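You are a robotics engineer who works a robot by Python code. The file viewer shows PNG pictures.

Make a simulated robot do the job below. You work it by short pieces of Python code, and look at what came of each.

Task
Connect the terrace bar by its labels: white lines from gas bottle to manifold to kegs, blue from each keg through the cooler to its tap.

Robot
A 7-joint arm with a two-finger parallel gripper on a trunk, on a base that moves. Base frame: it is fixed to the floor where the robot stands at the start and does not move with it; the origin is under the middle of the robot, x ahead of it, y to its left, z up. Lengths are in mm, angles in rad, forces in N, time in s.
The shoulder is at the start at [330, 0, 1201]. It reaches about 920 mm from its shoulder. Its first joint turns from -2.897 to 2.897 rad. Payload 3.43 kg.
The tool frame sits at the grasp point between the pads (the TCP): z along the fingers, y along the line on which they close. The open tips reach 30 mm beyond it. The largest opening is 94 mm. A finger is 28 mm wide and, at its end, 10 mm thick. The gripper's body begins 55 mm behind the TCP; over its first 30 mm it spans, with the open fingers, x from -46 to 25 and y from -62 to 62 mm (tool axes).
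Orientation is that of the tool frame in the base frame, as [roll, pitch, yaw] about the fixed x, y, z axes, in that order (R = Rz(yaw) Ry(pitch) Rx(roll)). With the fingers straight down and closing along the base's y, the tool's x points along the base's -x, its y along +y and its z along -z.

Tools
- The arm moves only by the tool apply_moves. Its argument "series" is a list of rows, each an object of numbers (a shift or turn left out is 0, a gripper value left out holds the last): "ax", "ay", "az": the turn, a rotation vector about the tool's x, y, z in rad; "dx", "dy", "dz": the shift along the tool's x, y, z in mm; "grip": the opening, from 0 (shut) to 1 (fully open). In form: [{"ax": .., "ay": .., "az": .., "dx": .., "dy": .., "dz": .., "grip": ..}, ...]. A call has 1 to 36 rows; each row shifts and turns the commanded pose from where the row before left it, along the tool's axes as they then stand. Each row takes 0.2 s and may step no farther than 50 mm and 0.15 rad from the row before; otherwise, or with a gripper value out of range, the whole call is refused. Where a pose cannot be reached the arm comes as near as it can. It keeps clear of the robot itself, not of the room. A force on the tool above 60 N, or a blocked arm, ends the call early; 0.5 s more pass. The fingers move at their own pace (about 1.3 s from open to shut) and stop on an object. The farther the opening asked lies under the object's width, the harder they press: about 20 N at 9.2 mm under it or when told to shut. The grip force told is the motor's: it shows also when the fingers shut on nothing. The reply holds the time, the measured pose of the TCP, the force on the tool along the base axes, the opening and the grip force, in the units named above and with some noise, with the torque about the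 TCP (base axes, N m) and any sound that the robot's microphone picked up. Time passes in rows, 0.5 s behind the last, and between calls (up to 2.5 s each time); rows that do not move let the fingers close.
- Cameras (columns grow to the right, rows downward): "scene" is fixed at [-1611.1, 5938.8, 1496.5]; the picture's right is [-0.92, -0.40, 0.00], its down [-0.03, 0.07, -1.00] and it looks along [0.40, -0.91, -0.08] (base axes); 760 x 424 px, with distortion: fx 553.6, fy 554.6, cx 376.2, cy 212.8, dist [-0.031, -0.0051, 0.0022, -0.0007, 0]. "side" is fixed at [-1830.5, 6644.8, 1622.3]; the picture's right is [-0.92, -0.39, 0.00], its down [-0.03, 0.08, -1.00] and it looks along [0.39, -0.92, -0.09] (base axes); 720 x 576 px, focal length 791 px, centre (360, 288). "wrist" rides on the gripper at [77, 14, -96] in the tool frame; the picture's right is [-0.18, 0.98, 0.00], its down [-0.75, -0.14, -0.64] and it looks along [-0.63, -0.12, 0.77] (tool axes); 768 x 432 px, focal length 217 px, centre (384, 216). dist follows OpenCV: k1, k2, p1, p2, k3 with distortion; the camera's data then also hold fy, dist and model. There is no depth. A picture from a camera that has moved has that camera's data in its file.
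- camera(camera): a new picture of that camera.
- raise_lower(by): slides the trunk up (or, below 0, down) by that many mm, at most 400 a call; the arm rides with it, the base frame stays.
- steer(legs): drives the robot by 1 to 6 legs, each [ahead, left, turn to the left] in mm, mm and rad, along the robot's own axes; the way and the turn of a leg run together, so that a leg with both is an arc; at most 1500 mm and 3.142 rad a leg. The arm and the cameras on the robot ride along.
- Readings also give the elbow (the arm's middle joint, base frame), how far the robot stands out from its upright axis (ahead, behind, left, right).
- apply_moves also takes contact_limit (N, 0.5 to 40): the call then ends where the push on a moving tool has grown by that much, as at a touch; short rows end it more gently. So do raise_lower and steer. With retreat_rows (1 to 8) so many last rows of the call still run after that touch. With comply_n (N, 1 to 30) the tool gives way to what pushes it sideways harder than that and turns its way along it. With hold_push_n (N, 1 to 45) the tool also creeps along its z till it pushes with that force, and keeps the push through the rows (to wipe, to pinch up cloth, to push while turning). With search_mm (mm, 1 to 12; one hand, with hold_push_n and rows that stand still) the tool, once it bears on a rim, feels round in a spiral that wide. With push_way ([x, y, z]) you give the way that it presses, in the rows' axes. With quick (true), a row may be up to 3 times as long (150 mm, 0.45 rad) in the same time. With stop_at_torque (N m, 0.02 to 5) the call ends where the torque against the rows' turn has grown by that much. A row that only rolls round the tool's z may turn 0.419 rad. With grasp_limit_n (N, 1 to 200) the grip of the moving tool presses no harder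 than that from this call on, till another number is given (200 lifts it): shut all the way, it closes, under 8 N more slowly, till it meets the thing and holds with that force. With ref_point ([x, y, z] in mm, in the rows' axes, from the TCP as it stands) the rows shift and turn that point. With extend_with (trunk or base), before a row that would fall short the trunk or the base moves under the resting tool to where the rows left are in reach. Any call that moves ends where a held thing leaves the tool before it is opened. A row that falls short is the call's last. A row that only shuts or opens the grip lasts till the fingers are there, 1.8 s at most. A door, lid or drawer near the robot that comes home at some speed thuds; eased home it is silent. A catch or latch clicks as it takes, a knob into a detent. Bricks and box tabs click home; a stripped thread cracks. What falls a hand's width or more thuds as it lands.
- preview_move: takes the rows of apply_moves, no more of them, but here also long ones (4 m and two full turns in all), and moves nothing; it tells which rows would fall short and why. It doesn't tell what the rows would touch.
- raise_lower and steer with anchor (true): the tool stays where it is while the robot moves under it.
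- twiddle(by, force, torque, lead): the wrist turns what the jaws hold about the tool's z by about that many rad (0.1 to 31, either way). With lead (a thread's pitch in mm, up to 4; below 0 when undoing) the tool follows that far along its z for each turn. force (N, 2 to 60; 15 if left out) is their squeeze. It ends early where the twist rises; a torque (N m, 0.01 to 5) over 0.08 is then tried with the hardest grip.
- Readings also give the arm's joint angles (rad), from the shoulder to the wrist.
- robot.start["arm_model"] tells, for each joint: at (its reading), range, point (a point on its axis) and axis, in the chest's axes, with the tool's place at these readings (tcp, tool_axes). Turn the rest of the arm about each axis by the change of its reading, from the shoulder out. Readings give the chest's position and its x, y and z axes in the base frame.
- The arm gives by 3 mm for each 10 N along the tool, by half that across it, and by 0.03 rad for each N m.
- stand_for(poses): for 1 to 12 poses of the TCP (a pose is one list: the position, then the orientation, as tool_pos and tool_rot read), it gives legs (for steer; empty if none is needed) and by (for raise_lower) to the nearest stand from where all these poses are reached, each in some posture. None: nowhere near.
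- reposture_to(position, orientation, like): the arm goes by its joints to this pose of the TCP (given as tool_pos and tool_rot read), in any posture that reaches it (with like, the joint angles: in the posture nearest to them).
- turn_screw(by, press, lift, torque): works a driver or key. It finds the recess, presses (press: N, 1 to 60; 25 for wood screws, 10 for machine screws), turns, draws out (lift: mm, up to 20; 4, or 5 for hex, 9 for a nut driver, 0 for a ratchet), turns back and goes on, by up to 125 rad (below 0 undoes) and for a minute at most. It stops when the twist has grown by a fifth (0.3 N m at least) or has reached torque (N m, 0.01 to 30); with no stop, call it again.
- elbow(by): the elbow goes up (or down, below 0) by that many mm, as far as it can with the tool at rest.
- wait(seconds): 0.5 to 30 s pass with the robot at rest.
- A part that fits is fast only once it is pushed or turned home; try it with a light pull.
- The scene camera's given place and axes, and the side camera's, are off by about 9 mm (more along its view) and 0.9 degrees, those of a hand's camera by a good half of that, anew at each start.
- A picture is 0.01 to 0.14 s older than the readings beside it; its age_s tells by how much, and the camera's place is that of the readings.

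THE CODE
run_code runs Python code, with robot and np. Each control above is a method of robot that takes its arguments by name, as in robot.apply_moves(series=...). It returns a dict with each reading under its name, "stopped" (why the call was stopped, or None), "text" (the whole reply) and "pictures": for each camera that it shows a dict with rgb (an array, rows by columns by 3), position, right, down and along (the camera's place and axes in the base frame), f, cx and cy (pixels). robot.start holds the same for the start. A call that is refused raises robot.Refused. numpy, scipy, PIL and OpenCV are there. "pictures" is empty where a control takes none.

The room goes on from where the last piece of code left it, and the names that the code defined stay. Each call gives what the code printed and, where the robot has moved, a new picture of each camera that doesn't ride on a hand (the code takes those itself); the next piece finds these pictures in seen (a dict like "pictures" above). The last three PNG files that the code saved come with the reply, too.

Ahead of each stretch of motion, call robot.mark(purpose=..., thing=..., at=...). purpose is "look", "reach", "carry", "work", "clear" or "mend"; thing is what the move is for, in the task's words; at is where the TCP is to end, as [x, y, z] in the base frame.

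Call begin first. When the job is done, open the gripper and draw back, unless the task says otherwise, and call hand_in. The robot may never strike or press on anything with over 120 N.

Request:
begin()

```text
The code runs in /workdir/runs/start0.
clock: 0.0
tool_pos: [322.1, 408.7, 1033.8]
tool_rot: [3.14, -0.001, -3.139]
ft_force: [0.0, 0.1, -0.5]
torque: [-0.01, -0.01, 0.02]
finger_gap: 94.0
gripper_force: 0.0
joint angles: [-2.55, 1.567, 1.461, 1.916, -1.606, -1.676, 0.632]
elbow: [42.1, 239.2, 1203.3]
trunk travel left (down, up): [-396.0, 214.0]
robot x, y, heading: [0.7, 0.8, -0.0]
stands out: [539.0, 450.0, 510.0, 290.0]
chest position: [329.9, 0.5, 1199.1]
chest axes: [[1.0, 0.0, 0.0], [0.0, 1.0, -0.0001], [0.0, 0.0001, 1.0]]
at 0 s; pictures: scene, side
```

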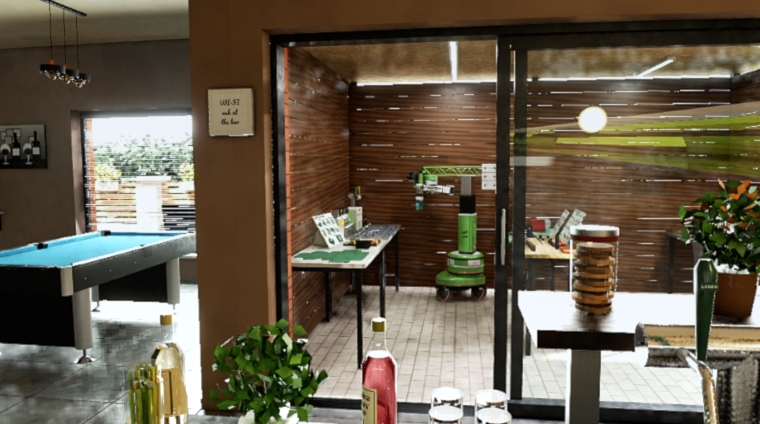

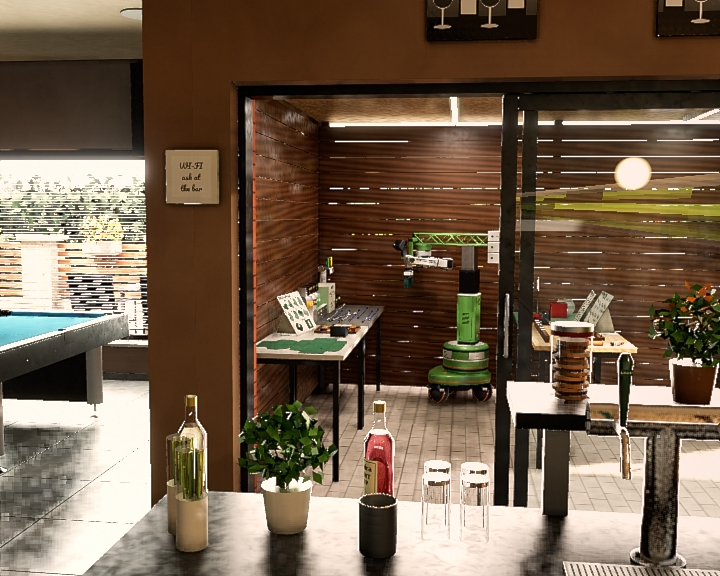

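```python
from PIL import Image
import json
print({k:(v if k!='pictures' else None) for k,v in robot.start.items()})
r=robot.camera(camera='wrist')
print(r['text'])
p=r['pictures']['wrist']
print({k:v for k,v in p.items() if k!='rgb'})
Image.fromarray(p['rgb']).resize((1536,864),Image.LANCZOS).save('w0.png')
s=robot.start['pictures']['side']['rgb']
Image.fromarray(s[220:420,240:520]).resize((1400,1000),Image.LANCZOS).save('s0.png')
s=robot.start['pictures']['scene']['rgb']
Image.fromarray(s[150:320,270:510]).resize((1440,1020),Image.LANCZOS).save('sc0.png')
```

```text
{'stopped': None, 'text': 'clock: 0.0\ntool_pos: [322.1, 408.7, 1033.8]\ntool_rot: [3.14, -0.001, -3.139]\nft_force: [0.0, 0.1, -0.5]\ntorque: [-0.01, -0.01, 0.02]\nfinger_gap: 94.0\ngripper_force: 0.0\njoint angles: [-2.55, 1.567, 1.461, 1.916, -1.606, -1.676, 0.632]\nelbow: [42.1, 239.2, 1203.3]\ntrunk travel left (down, up): [-396.0, 214.0]\nrobot x, y, heading: [0.7, 0.8, -0.0]\nstands out: [539.0, 450.0, 510.0, 290.0]\nchest position: [329.9, 0.5, 1199.1]\nchest axes: [[1.0, 0.0, 0.0], [0.0, 1.0, -0.0001], [0.0, 0.0001, 1.0]]', 'clock': 0.0, 'tool_pos': [322.1, 408.7, 1033.8], 'tool_rot': [3.14, -0.001, -3.139], 'ft_force': [0.0, 0.1, -0.5], 'torque': [-0.01, -0.01, 0.02], 'finger_gap': 94.0, 'gripper_force': 0.0, 'joint angles': [-2.55, 1.567, 1.461, 1.916, -1.606, -1.676, 0.632], 'elbow': [42.1, 239.2, 1203.3], 'trunk travel left (down, up)': [-396.0, 214.0], 'robot x, y, heading': [0.7, 0.8, -0.0], 'stands out': [539.0, 450.0, 510.0, 290.0], 'chest position': [329.9, 0.5, 1199.1], 'chest axes': [[1.0, 0.0, 0.0], [0.0, 1.0, -0.0001], [0.0, 0.0001, 1.0]], 'pictures': None, 'arm_model': {'at': [-2.54993, 1.56696, 1.45997, 1.91567, -1.60483, -1.67639, 0.63163], 'range': [[-2.86234, 2.86234], [-1.15192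, 2.16421], [-2.56563, 2.56563], [0.03491, 2.56563], [-2.86234, 2.86234], [-2.00713, 2.00713], [-3.00197, 3.00197]], 'point': [[0.0, -0.2, 100.2], [0.0, -0.2, 0.2], [-92.4, 61.9, -0.2], [-287.2, 237.7, 3.0], [-225.0, 329.8, 15.4], [-7.4, 409.2, 38.9], [-7.4, 409.2, -31.1]], 'axis': [[0.0, 0.0001, -1.0], [0.5578, 0.83, 0.0001], [-0.83, 0.5578, -0.0037], [0.0648, 0.0898, -0.9939], [0.802, 0.5879, 0.1054], [0.5912, -0.8065, 0.0], [0.0, 0.0, -1.0]], 'slides': [False, False, False, False, False, False, False], 'tcp': [-7.4, 409.2, -166.1], 'tool_axes': [[-1.0, -0.001, 0.0], [-0.001, 1.0, 0.0], [0.0, 0.0, -1.0]]}}
taken
{'position': array([ 246.2,  423.8, 1131.2]), 'right': array([ 1.835e-01,  9.830e-01, -6.000e-04]), 'down': array([ 0.7533, -0.1402,  0.6425]), 'along': array([ 0.6315, -0.1183, -0.7663]), 'f': 217.4, 'cx': 384.0, 'cy': 216.0, 'age_s': 0.026}
at 0 s; pictures: w0.png, s0.png, sc0.png
```

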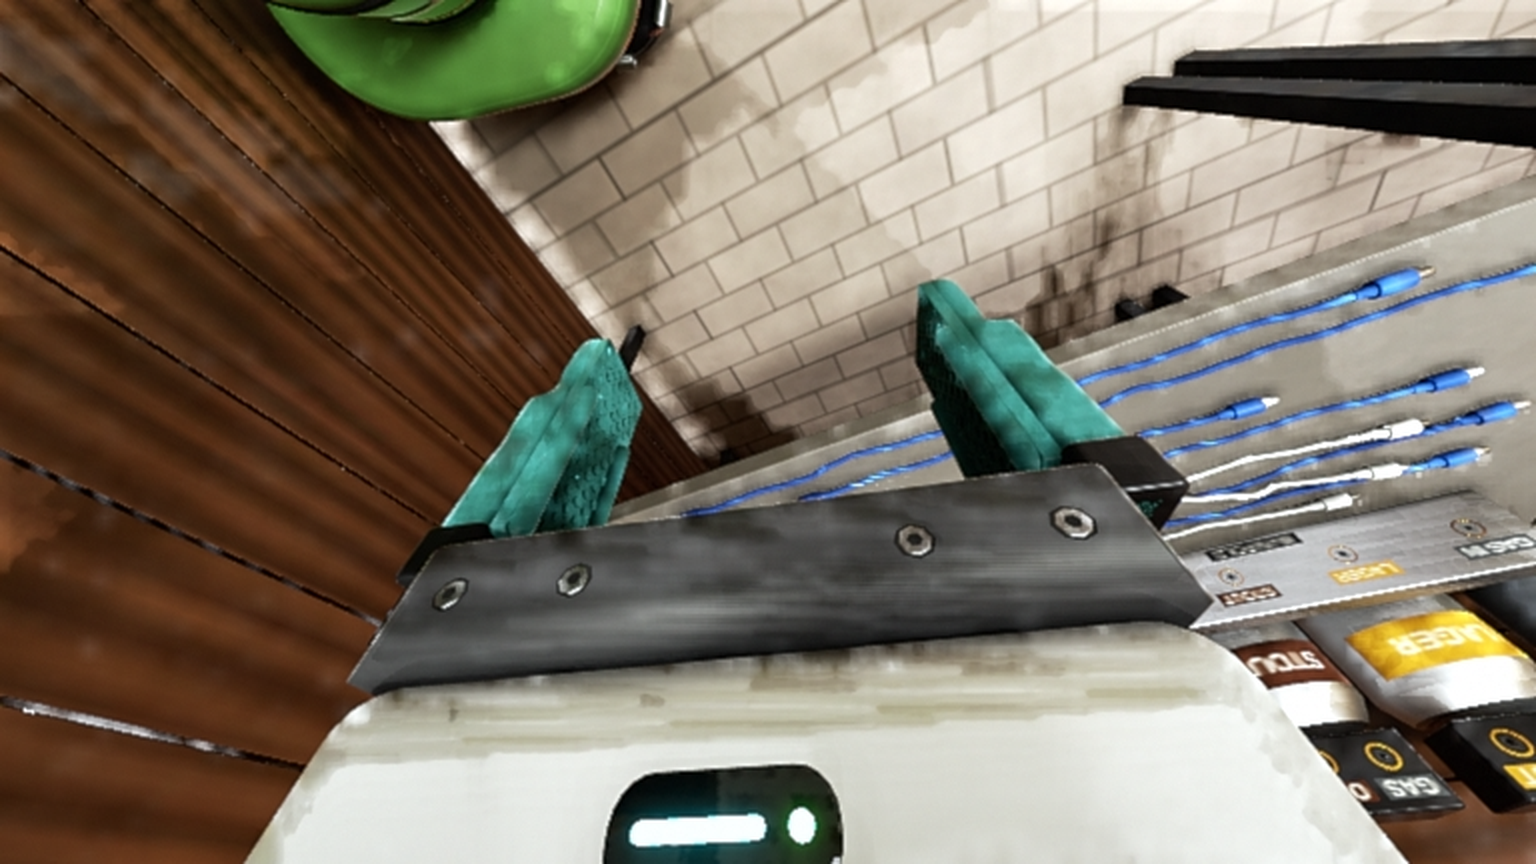

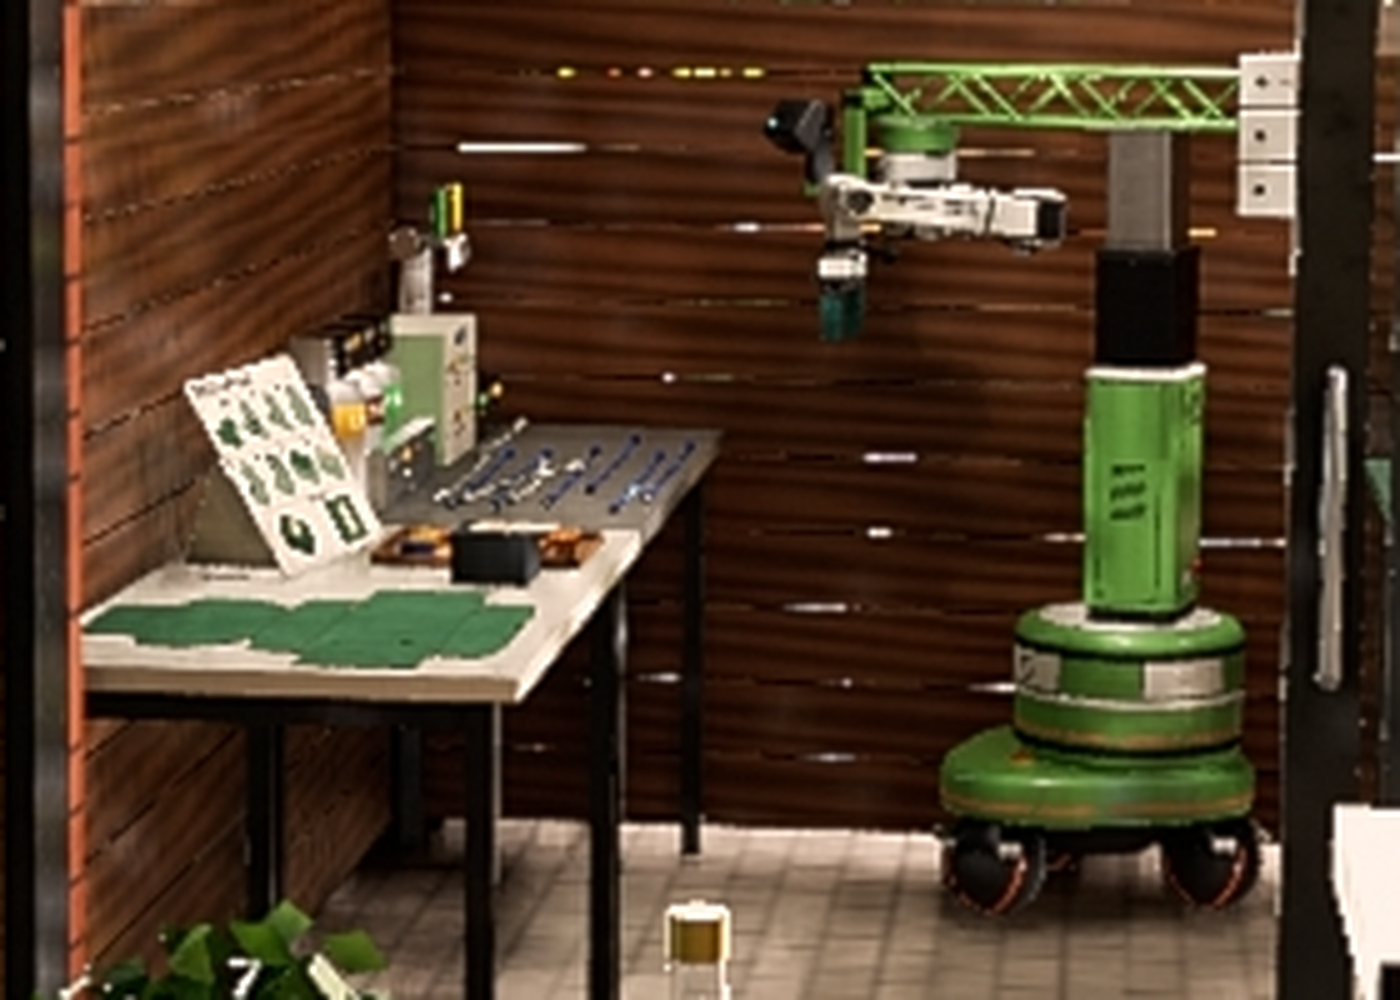

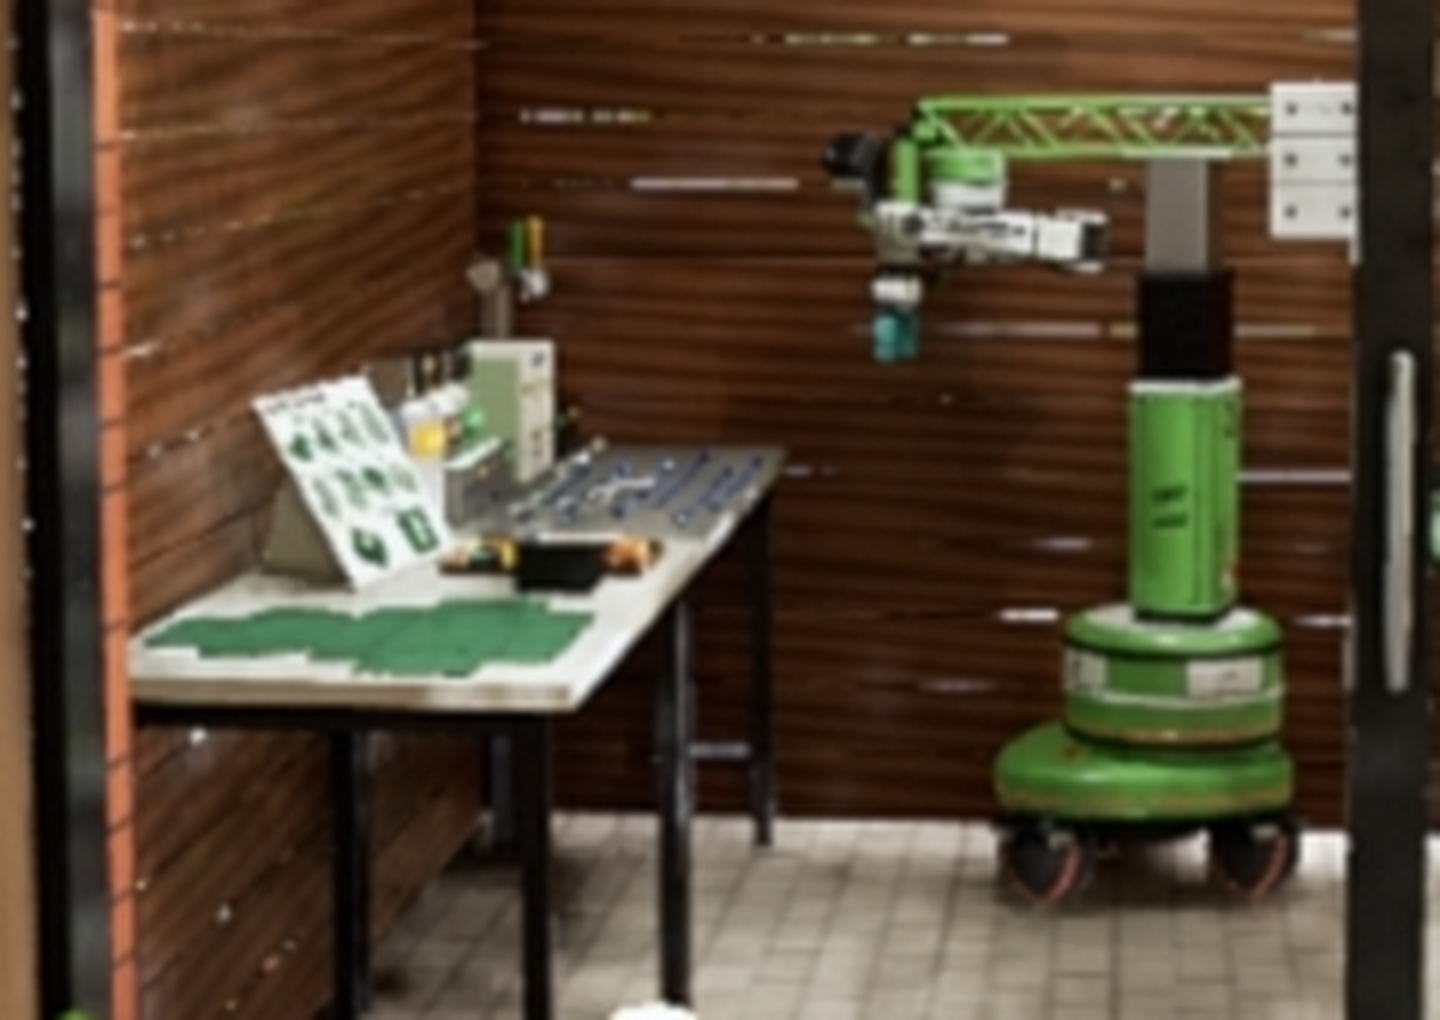

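```python
import cv2
from scipy.spatial.transform import Rotation as Rot
np.set_printoptions(precision=3,suppress=True,linewidth=150)
W0=p
def ray(p,u,v):
    x=(u-p['cx'])/p['f']; y=(v-p['cy'])/p.get('fy',p['f'])
    d=np.array(p['right'])*x+np.array(p['down'])*y+np.array(p['along'])
    return d/np.linalg.norm(d)
def onplane(p,u,v,z,n=(0,0,1)):
    d=ray(p,u,v); o=np.array(p['position'],float); n=np.array(n,float)
    return o+d*(z-o@n)/(d@n)
def proj(p,P):
    Q=np.asarray(P,float)-np.array(p['position'])
    z=Q@np.array(p['along'])
    return np.stack([p['cx']+p['f']*(Q@np.array(p['right']))/z,p['cy']+p.get('fy',p['f'])*(Q@np.array(p['down']))/z],-1),z
def tri(obs):
    A=np.zeros((3,3));b=np.zeros(3)
    for p,u,v in obs:
        d=ray(p,u,v);M=np.eye(3)-np.outer(d,d);A+=M;b+=M@np.array(p['position'])
    X=np.linalg.solve(A,b)
    return X,[np.round(proj(p,X)[0]-[u,v],1) for p,u,v in obs]
def rectify(p,O,U,V,w,h,s=1.0):
    # pixel (i,j) -> O+U*i*s+V*j*s
    ii,jj=np.meshgrid(np.arange(w),np.arange(h))
    P=np.array(O,float)+ii[...,None]*s*np.array(U,float)+jj[...,None]*s*np.array(V,float)
    uv,z=proj(p,P); uv[z<1]=-100
    return cv2.remap(p['rgb'],uv[...,0].astype('f4'),uv[...,1].astype('f4'),cv2.INTER_CUBIC)
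S0=robot.start['pictures']['side'];C0=robot.start['pictures']['scene']
print({k:v for k,v in S0.items() if k!='rgb'},{k:v for k,v in C0.items() if k!='rgb'})
for nm,(u,v) in dict(wall1=(435,122),wall2=(600,340),wall3=(700,460),leg1=(1126,95),leg2=(1178,68),leg3=(1120,310),leg4=(1160,296),leg5=(625,365),leg6=(725,458)).items():
    print(nm,onplane(W0,u/2,v/2,0))
for z in (700,750,800,850):
    print(z,[onplane(W0,u/2,v/2,z) for u,v in [(620,505),(1060,355),(1530,180)]])
print(onplane(S0,240+690/5,220+855/5,0),onplane(S0,240+604/5,220+1000/5,0))
im=rectify(W0,[1600,1600,0],[0,-1,0],[-1,0,0],900,700,3)
Image.fromarray(im).save('a.png')
```

```text
{'position': array([-1830.5,  6644.8,  1622.3]), 'right': array([-0.922, -0.387,  0.   ]), 'down': array([-0.034,  0.082, -0.996]), 'along': array([ 0.385, -0.919, -0.088]), 'f': 791.3, 'cx': 360.0, 'cy': 288.0, 'age_s': 0.022} {'position': array([-1611.1,  5938.8,  1496.5]), 'right': array([-0.917, -0.399,  0.   ]), 'down': array([-0.031,  0.071, -0.997]), 'along': array([ 0.398, -0.914, -0.078]), 'f': 553.6, 'cx': 376.2, 'cy': 212.8, 'fy': 554.6, 'dist': array([-0.031, -0.005,  0.002, -0.001,  0.   ]), 'model': 'radial', 'age_s': 0.025}
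wall1 [ 203.575 -288.965    0.   ]
wall2 [ 749.345 -163.675    0.   ]
wall3 [1262.664  -14.839    0.   ]
leg1 [ 423.94  1139.073    0.   ]
leg2 [ 396.966 1226.634    0.   ]
leg3 [ 925.457 1280.018    0.   ]
leg4 [ 902.28  1372.643    0.   ]
leg5 [ 841.242 -125.374    0.   ]
leg6 [1269.501   75.811    0.   ]
700 [array([701.828, 111.687, 700.   ]), array([550.484, 701.323, 700.   ]), array([ 441.608, 1061.557,  700.   ])]
750 [array([648.995, 147.878, 750.   ]), array([515.2  , 669.142, 750.   ]), array([418.949, 987.606, 750.   ])]
800 [array([596.163, 184.07 , 800.   ]), array([479.917, 636.962, 800.   ]), array([396.291, 913.655, 800.   ])]
850 [array([543.33 , 220.261, 850.   ]), array([444.634, 604.782, 850.   ]), array([373.632, 839.703, 850.   ])]
[ 845.366 -175.792    0.   ] [581.393 874.939   0.   ]
at 0 s; pictures: a.png
```

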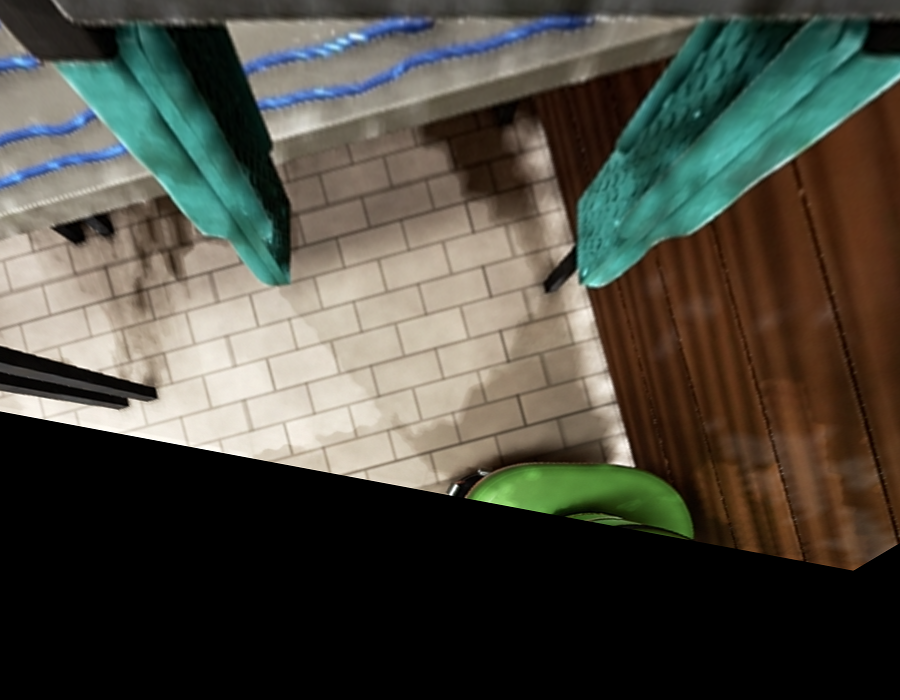

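```python
TH=np.radians(14.5)
N=np.array([np.cos(TH),np.sin(TH),0]);T=np.array([-np.sin(TH),np.cos(TH),0]);Z=np.array([0,0,1.])
RT=np.stack([N,T,Z],1)  # table->base
tgt=200*N+385*T
# arc leg: displacement in start frame = V(theta) @ [a,l]
th=TH
V=np.array([[np.sin(th),-(1-np.cos(th))],[1-np.cos(th),np.sin(th)]])/th
al=np.linalg.solve(V,tgt[:2]);print(tgt,al)
Rz=Rot.from_rotvec([0,0,th]).as_matrix()
robot.mark(purpose='reach',thing='terrace bar',at=list(tgt+Rz@np.array([322.1,408.7,1033.8])))
r=robot.steer(legs=[[float(al[0]),float(al[1]),float(th)]])
print(r['text'])
PICS=[]
def snap():
    r=robot.camera(camera='wrist');p=r['pictures']['wrist'];PICS.append(p);return p
def show(p,name='w.png',box=None,k=2,rot=False):
    a=p['rgb']
    if box: a=a[box[1]:box[3],box[0]:box[2]]
    im=Image.fromarray(a).resize((int(a.shape[1]*k),int(a.shape[0]*k)),Image.LANCZOS)
    if rot: im=im.rotate(180)
    im.save(name)
PICS.append(W0)
p=snap();show(p)
```

```text
[ 97.233 422.813   0.   ] [150.215 408.25 ]
clock: 2.8
tool_pos: [307.3, 896.4, 1033.6]
tool_rot: [3.141, -0.001, -2.887]
ft_force: [0.4, -0.3, 0.3]
torque: [0.0, 0.0, 0.01]
finger_gap: 94.0
gripper_force: 0.0
joint angles: [-2.55, 1.567, 1.461, 1.915, -1.606, -1.677, 0.632]
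elbow: [78.9, 659.3, 1203.9]
trunk travel left (down, up): [-396.0, 214.0]
robot x, y, heading: [100.2, 419.4, 0.248]
stands out: [539.0, 450.0, 511.0, 335.0]
chest position: [416.4, 502.2, 1200.2]
chest axes: [[0.9683, 0.2499, -0.0001], [-0.2499, 0.9683, -0.0002], [0.0001, 0.0002, 1.0]]
at 3 s; pictures: scene, side, w.png
```

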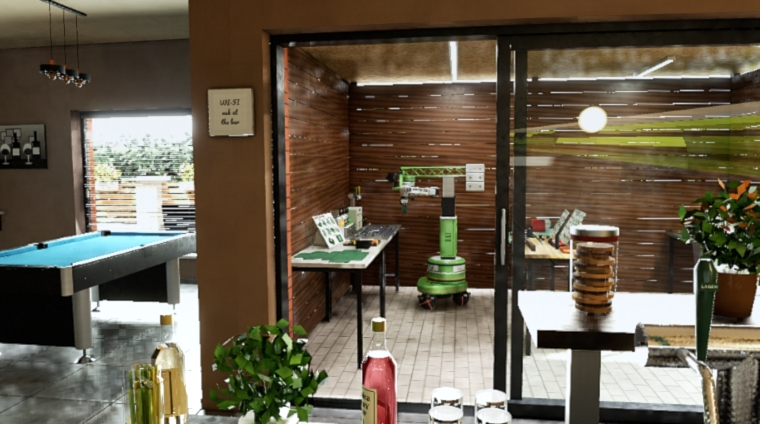

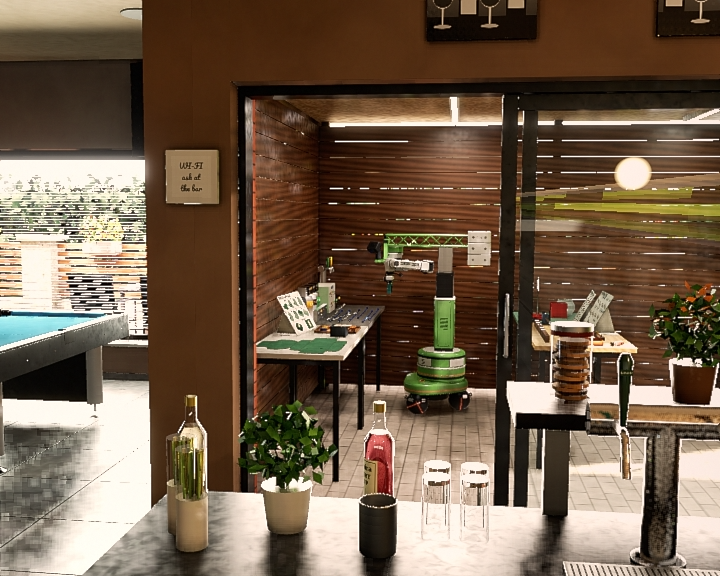

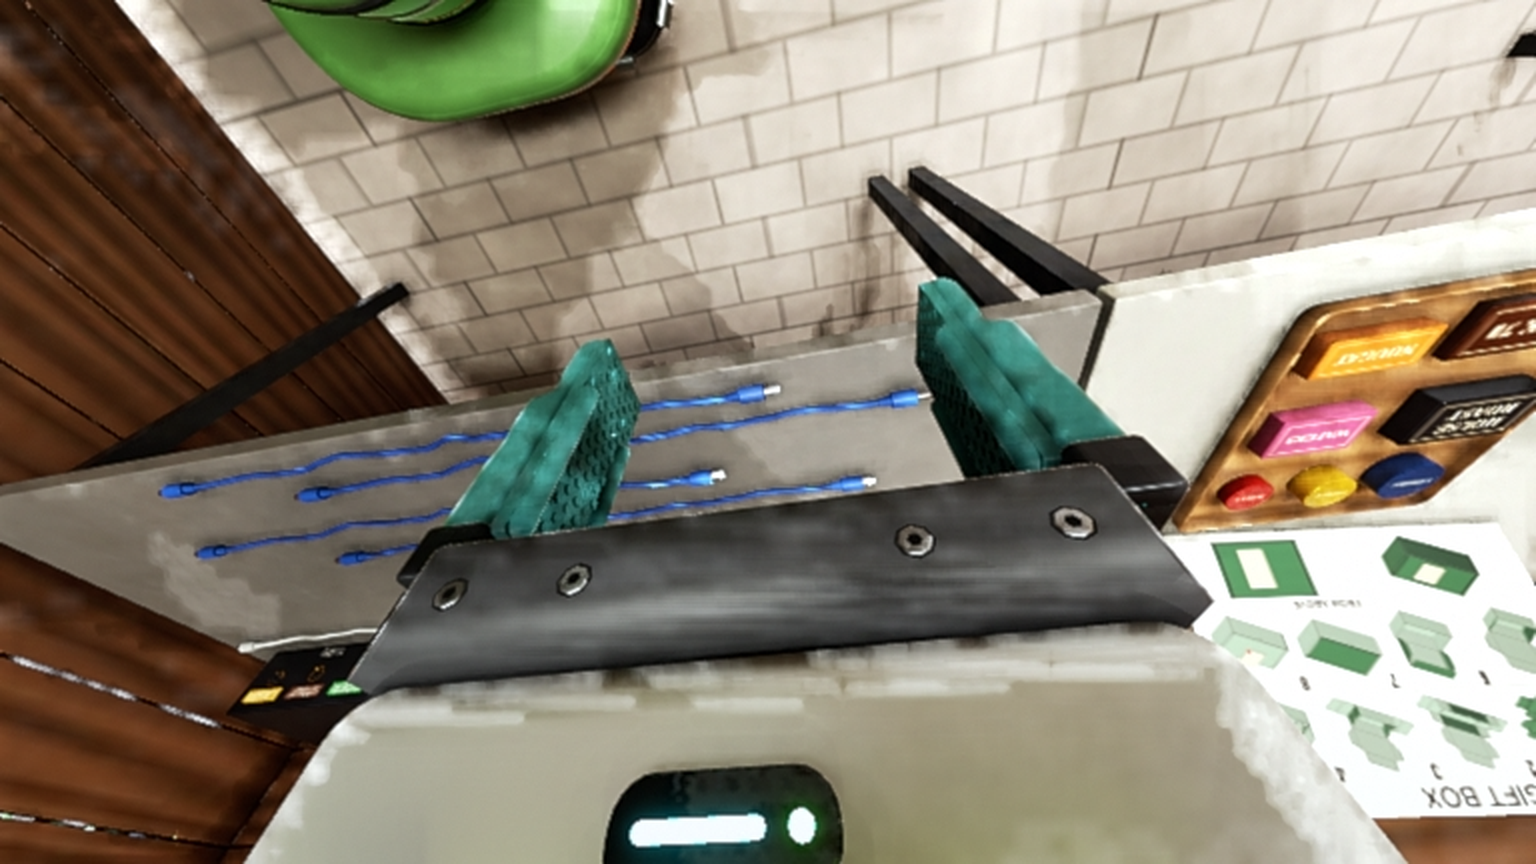

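```python
AM=robot.start['arm_model']
Q0=np.array(AM['at']);RNG=np.array(AM['range']);PT=np.array(AM['point']);AX=np.array(AM['axis']);AX/=np.linalg.norm(AX,axis=1)[:,None]
TCP0=np.array(AM['tcp']);R0=Rot.from_matrix(np.array(AM['tool_axes']).T).as_matrix()
def fk(q,full=False):
    R=np.eye(3);t=np.zeros(3);pts=[];axs=[]
    for i in range(7):
        pts.append(R@PT[i]+t);axs.append(R@AX[i])
        Ri=Rot.from_rotvec(AX[i]*(q[i]-Q0[i])).as_matrix()
        t=t+R@(PT[i]-Ri@PT[i]);R=R@Ri
    if full: return R@TCP0+t,R@R0,np.array(pts),np.array(axs)
    return R@TCP0+t,R@R0
LAST=r
def chest(r=None):
    r=r or LAST
    return np.array(r['chest position']),np.array(r['chest axes']).T
c,Rc=chest()
pp,RR,pts,axs=fk(r['joint angles'],True);print(c+Rc@pp,r['tool_pos'])
pp,RR,pts,axs=fk(np.zeros(7),True);print(pp,RR,pts,axs,sep='\n')
def tb(P): return np.asarray(P,float)@RT
def bs(P): return np.asarray(P,float)@RT.T
print('chest',tb(c))
W1=PICS[1]
for a,b in [((1435,270),(780,389)),((1482,373),(725,476))]:
    X,e=tri([(W0,a[0]/2,a[1]/2),(W1,b[0]/2,b[1]/2)]);print(tb(X),e)
ims=[rectify(w,bs([1250,1100,757]),-T,-N,1450,650,1) for w in (W0,W1)]
Image.fromarray(np.vstack(ims)).save('a.png')
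```

```text
[ 306.825  896.272 1033.768] [307.3, 896.4, 1033.6]
[  -0.018  -64.694 -904.88 ]
[[-1. -0.  0.]
 [-0.  1.  0.]
 [-0.  0. -1.]]
[[   0.      -0.2    100.2  ]
 [  -0.006   -0.182    0.2  ]
 [   0.015   -0.175 -111.13 ]
 [  37.522   -0.144 -370.853]
 [   0.005   -0.11  -476.198]
 [  -0.043  -64.707 -699.88 ]
 [  -0.035  -64.702 -769.88 ]]
[[ 0.  0. -1.]
 [-0. -1. -0.]
 [ 0.  0. -1.]
 [-0. -1. -0.]
 [ 0.  0. -1.]
 [ 0. -1. -0.]
 [ 0.  0. -1.]]
chest [ 528.878  381.946 1200.2  ]
[678.879 774.343 784.838] [array([-0. , -0.2]), array([-0. ,  0.2])]
[695.678 723.157 876.305] [array([-0.3, -0.8]), array([-0. ,  0.6])]
at 3 s; pictures: a.png
```

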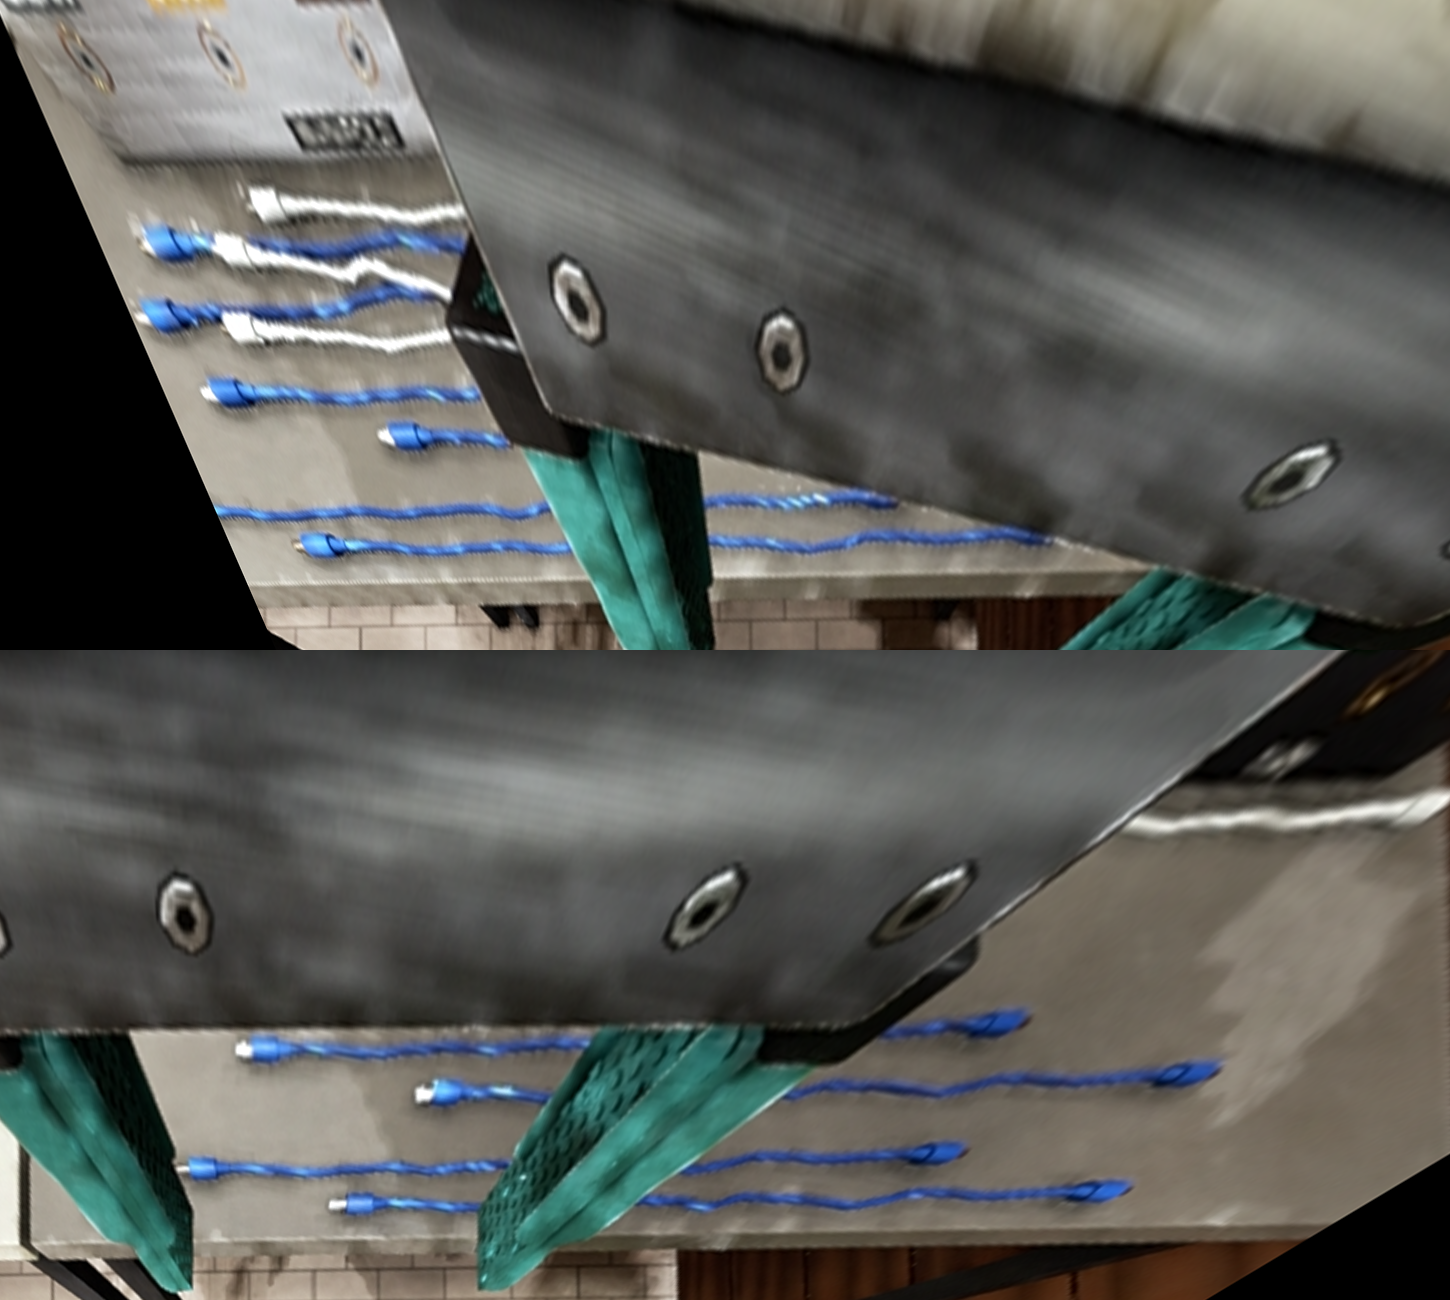

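```python
from scipy.optimize import least_squares
def Rh(yaw,tilt):
    # hand in table frame: heading yaw (deg, 0=+n, 90=+t), tilt from vertical (deg); camera on the leading/top side
    a=np.radians(yaw);b=np.radians(tilt)
    d=np.array([np.cos(a),np.sin(a),0]);z=np.sin(b)*d-np.cos(b)*Z;x=np.cos(b)*d+np.sin(b)*Z
    return np.stack([x,np.cross(z,x),z],1)
def ik(Pt,Rt,q0,w=0.02,dz=0):
    c,Rc=chest();c=c+[0,0,dz]
    P=Rc.T@(bs(Pt)-c);R=Rc.T@RT@Rt
    def f(q):
        p,r_=fk(q)
        return np.r_[(p-P)/100,Rot.from_matrix(r_@R.T).as_rotvec()*3,w*(q-q0)]
    s=least_squares(f,np.clip(q0,RNG[:,0]+1e-3,RNG[:,1]-1e-3),bounds=(RNG[:,0],RNG[:,1]))
    e=f(s.x);pts=fk(s.x,True)[2]
    return s.x,np.linalg.norm(e[:3])*100,np.linalg.norm(e[3:6])/3,tb(c+Rc@pts[3])
q=np.array(LAST['joint angles'])
rng=np.random.default_rng(0)
for P,yaw,tilt in [((780,750,1000),0,65)]:
    for k in range(25):
        q0=rng.uniform(RNG[:,0],RNG[:,1])
        x,e,er,el=ik(P,Rh(yaw,tilt),q0,0.005)
        if e<1 and er<.01: print(np.round(x,2),np.round(el))
def cur(r=None):
    r=r or LAST
    return tb(r['tool_pos']),RT.T@Rot.from_euler('xyz',r['tool_rot']).as_matrix()
print(cur())
```

```text
[ 1.02 -0.34 -2.24  2.38  1.92  1.58  0.44] [478. 521. 858.]
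[ 2.16 -0.31  2.57  2.01 -1.07 -1.92 -2.19] [592. 512. 857.]
[-2.08  0.32  0.85  2.38  1.92  1.6   0.44] [484. 519. 856.]
[ 0.69 -1.15 -1.43  1.99 -1.83 -0.65 -2.35] [ 292.  624. 1045.]
[-2.44  1.3   1.83  2.01 -2.   -0.48 -2.25] [ 282.  639. 1091.]
[ 0.69 -1.15 -1.43  1.99 -1.83 -0.65 -2.35] [ 292.  624. 1045.]
[-0.75  0.36 -0.86  2.02 -0.99 -2.01 -2.13] [622. 508. 862.]
[ 0.64 -1.15 -1.42  2.39  1.78  0.65  0.2 ] [ 281.  613. 1044.]
[-0.61  1.9  -2.11  2.01 -2.08  1.93  2.59] [ 803.  613. 1304.]
[-1.89  2.15  2.52  1.99 -1.31  0.65  2.76] [ 448.  699. 1378.]
[ 0.64 -1.15 -1.42  2.39  1.78  0.65  0.2 ] [ 281.  613. 1044.]
[ 2.39 -0.36  2.28  2.02 -0.99 -2.01 -2.13] [622. 508. 862.]
[ 2.39 -0.36  2.28  2.02 -0.99 -2.01 -2.13] [622. 508. 862.]
[-1.63  0.29  0.2   2.   -1.2  -1.73 -2.29] [528. 523. 855.]
[ 1.12 -0.31 -2.37  2.38  1.93  1.63  0.45] [493. 517. 855.]
[-0.74  0.32 -0.65  2.37  2.09  2.    0.6 ] [620. 496. 857.]
[ 2.39 -0.36  2.28  2.02 -0.99 -2.01 -2.13] [622. 508. 862.]
[-2.17  1.93  2.08  2.06 -0.73  0.26  2.31] [ 357.  693. 1313.]
(array([ 521.952,  790.906, 1033.6  ]), array([[-1.   , -0.002, -0.001],
       [-0.002,  1.   ,  0.001],
       [ 0.001,  0.001, -1.   ]]))
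at 3 s; pictures: none, as the robot has not moved
```

```python
from scipy.spatial.transform import Slerp
def RA(yaw,tilt):
    # camera on the trailing side
    return Rh(yaw,tilt)@np.diag([-1,-1,1.])
CMD=None
def rows_from(poses,start=None,grips=None):
    P,R=start if start is not None else cur()
    rows=[]
    for i,(p,r_) in enumerate(poses):
        d=R.T@(np.asarray(p,float)-P);a=Rot.from_matrix(R.T@r_).as_rotvec()
        row=dict(dx=float(d[0]),dy=float(d[1]),dz=float(d[2]),ax=float(a[0]),ay=float(a[1]),az=float(a[2]))
        if grips is not None and grips[i] is not None: row['grip']=float(grips[i])
        rows.append(row);P,R=np.asarray(p,float),r_
    return rows
def path(wps,start=None,v=42,w=0.13,blend=40,ease=True):
    # wps: list of (pos,R); rounded polyline, sampled in rows
    P,R=start if start is not None else cur()
    pts=[np.array(P,float)]+[np.array(p,float) for p,_ in wps];Rs=[R]+[r_ for _,r_ in wps]
    DP=[];DR=[]
    for i in range(len(pts)-1):
        rv=Rot.from_matrix(Rs[i].T@Rs[i+1]).as_rotvec()
        n=max(2,int(max(np.linalg.norm(pts[i+1]-pts[i])/v,np.linalg.norm(rv)/w)*40))
        for s in np.arange(n)/n:
            DP.append(pts[i]+s*(pts[i+1]-pts[i]));DR.append(Rs[i]@Rot.from_rotvec(rv*s).as_matrix())
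    DP.append(pts[-1]);DR.append(Rs[-1])
    DP=np.array(DP);Qs=Rot.from_matrix(np.array(DR)).as_quat()
    for i in range(1,len(Qs)):
        if Qs[i]@Qs[i-1]<0: Qs[i]*=-1
    k=int(80*blend/40) if ease else 1
    X=np.hstack([DP,Qs]);X=np.vstack([np.repeat(X[:1],k,0),X,np.repeat(X[-1:],k,0)])
    ker=np.ones(k)/k
    X=np.stack([np.convolve(X[:,j],ker,'valid') for j in range(7)],1)
    n=max(1,int(np.ceil((len(X)-1)/40)))
    idx=np.round(np.linspace(0,len(X)-1,n+1)).astype(int)[1:]
    return [(X[i,:3],Rot.from_quat(X[i,3:]).as_matrix()) for i in idx]
def brief(r):
    P,R=cur(r);F=tb(r['ft_force'])
    print('t',r['clock'],'P',np.round(P,1),'z',np.round(R[:,2],3),'y',np.round(R[:,1],3),'F',np.round(F,1),'gap',r['finger_gap'],'gf',r['gripper_force'],'stop',r['stopped'])
    print('   q',r['joint angles'],'elbow',np.round(tb(r['elbow'])),'trunk',r['trunk travel left (down, up)'])
    known=('clock','tool_pos','tool_rot','ft_force:','torque:','finger_gap','gripper_force','joint angles','elbow:','trunk travel','robot x','stands out','chest ')
    for l in r['text'].split('\n'):
        if not l.startswith(known): print('   >>',l)
def go(wps,grip=None,v=42,w=0.13,blend=40,grip_at=0,**kw):
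    global LAST
    ps=path(wps,v=v,w=w,blend=blend)
    g=[None]*len(ps)
    if grip is not None: g[min(grip_at,len(ps)-1)]=grip
    rows=rows_from(ps,grips=g)
    for i in range(0,len(rows),36):
        LAST=robot.apply_moves(series=rows[i:i+36],**kw)
        if LAST['stopped']: break
    brief(LAST);return LAST
def pre(wps,start=None):
    rows=rows_from(path(wps,start=start),start=start)
    print(len(rows),robot.preview_move(series=rows[:36])['text'])
def mark(purpose,thing,P): robot.mark(purpose=purpose,thing=thing,at=[float(x) for x in bs(P)])
wp=[((800,790,1090),RA(0,40))]
pre(wp)
mark('look','labels of the gas bottle, manifold and kegs',wp[-1][0])
go(wp,grip=0.4)
p=snap();show(p,rot=True)
```

```text
9 every row is in reach
t 4.9 P [ 801.2  790.8 1090.1] z [ 0.641 -0.001 -0.767] y [0.002 1.    0.   ] F [ 0.3  1.  -0.4] gap 37.1 gf 0.1 stop None
   q [-2.117, 1.346, 1.276, 1.833, -1.649, -1.25, 0.344] elbow [ 373.  711. 1131.] trunk [-396.0, 214.0]
   >> joints allow a turn about the tool's z of: [2.618, -3.84]
at 5 s; pictures: scene, side, w.png
```

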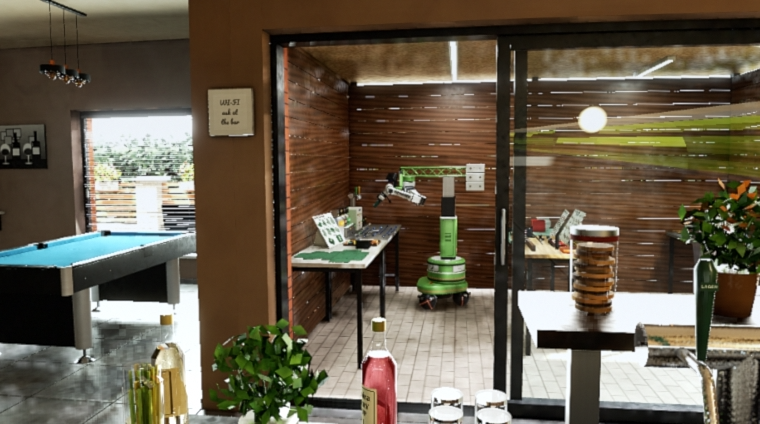

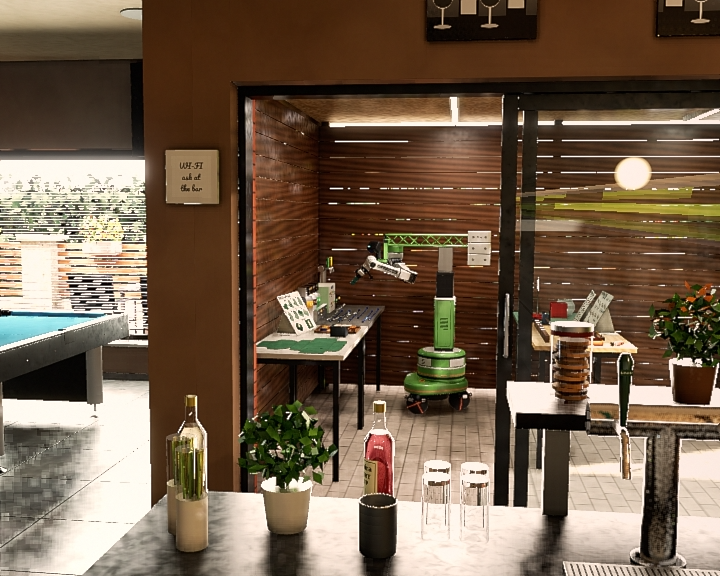

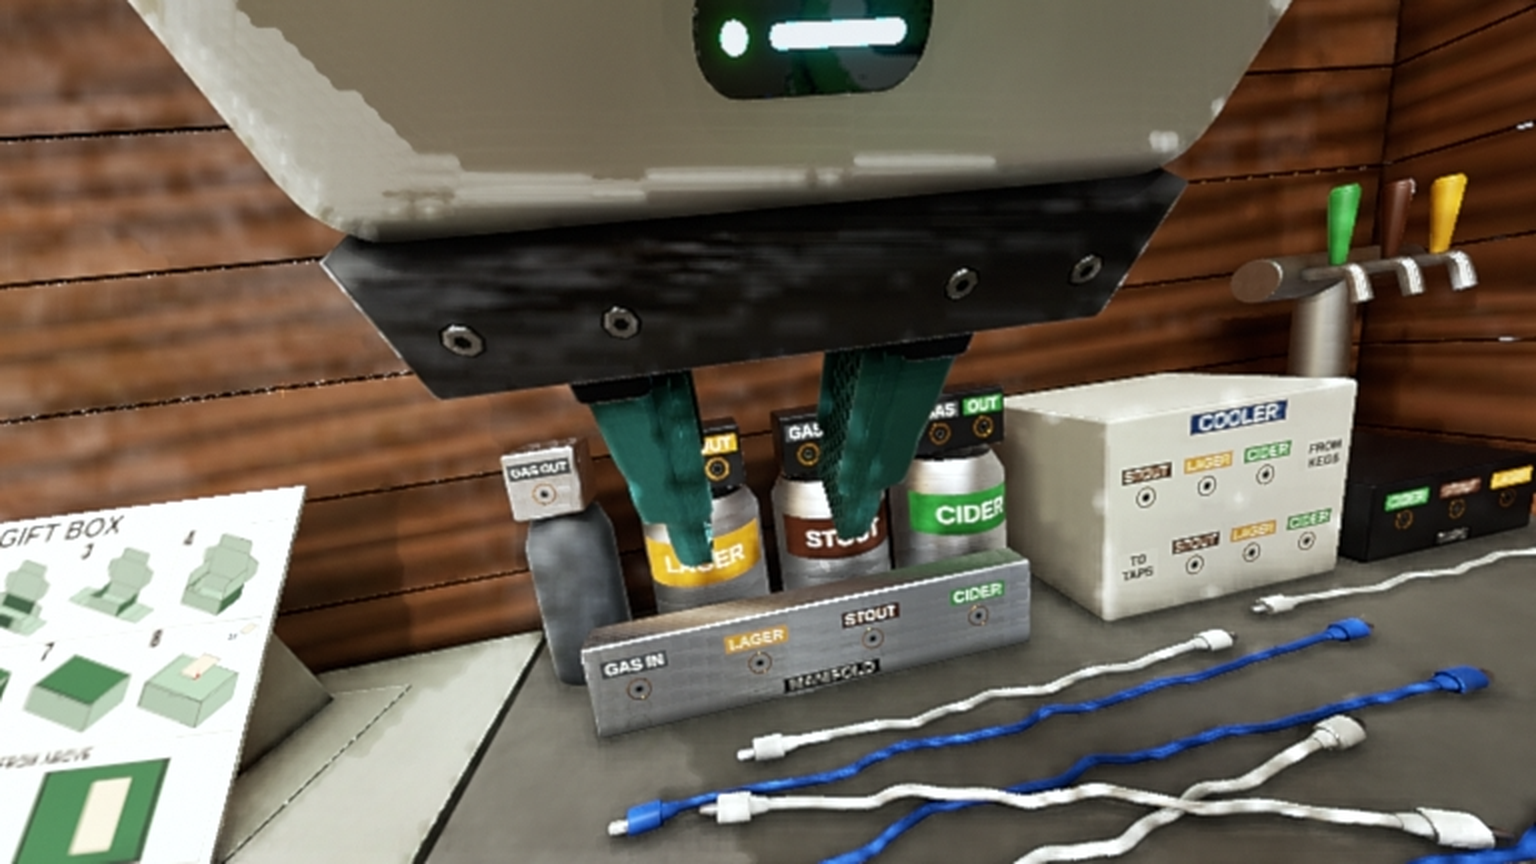

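```python
W2=PICS[2]
wp=[((770,440,1080),RA(0,28))]
pre(wp)
mark('look','labels of the cooler and the lines',wp[-1][0])
go(wp)
p=snap();show(p,rot=True)
```

```text
11 would fall short: row 5, 6, 7, 8, 9, 10, 11 (row 5: the arm would meet the robot's body; short by 9.0 mm and 0.0 rad; the last pose is in reach with the trunk moved by -100.0 mm; with extend_with the robot looks for a place from which the rows are in reach)
t 7.0 P [ 784.7  640.7 1088.3] z [ 0.57  -0.002 -0.821] y [ 0.001  1.    -0.001] F [ 0.7 -0.3 -0.3] gap 37.1 gf 0.1 stop None
   q [-2.14, 1.435, 1.288, 2.283, -1.573, -1.271, -0.136] elbow [ 361.  712. 1160.] trunk [-396.0, 214.0]
   >> out of reach, approached as far as the arm can: row 5 (row 5: the arm would meet the robot's body; short by 6.0 mm and 0.0 rad)
   >> joints allow a turn about the tool's z of: [3.142, -2.793]
at 7 s; pictures: scene, side, w.png
```

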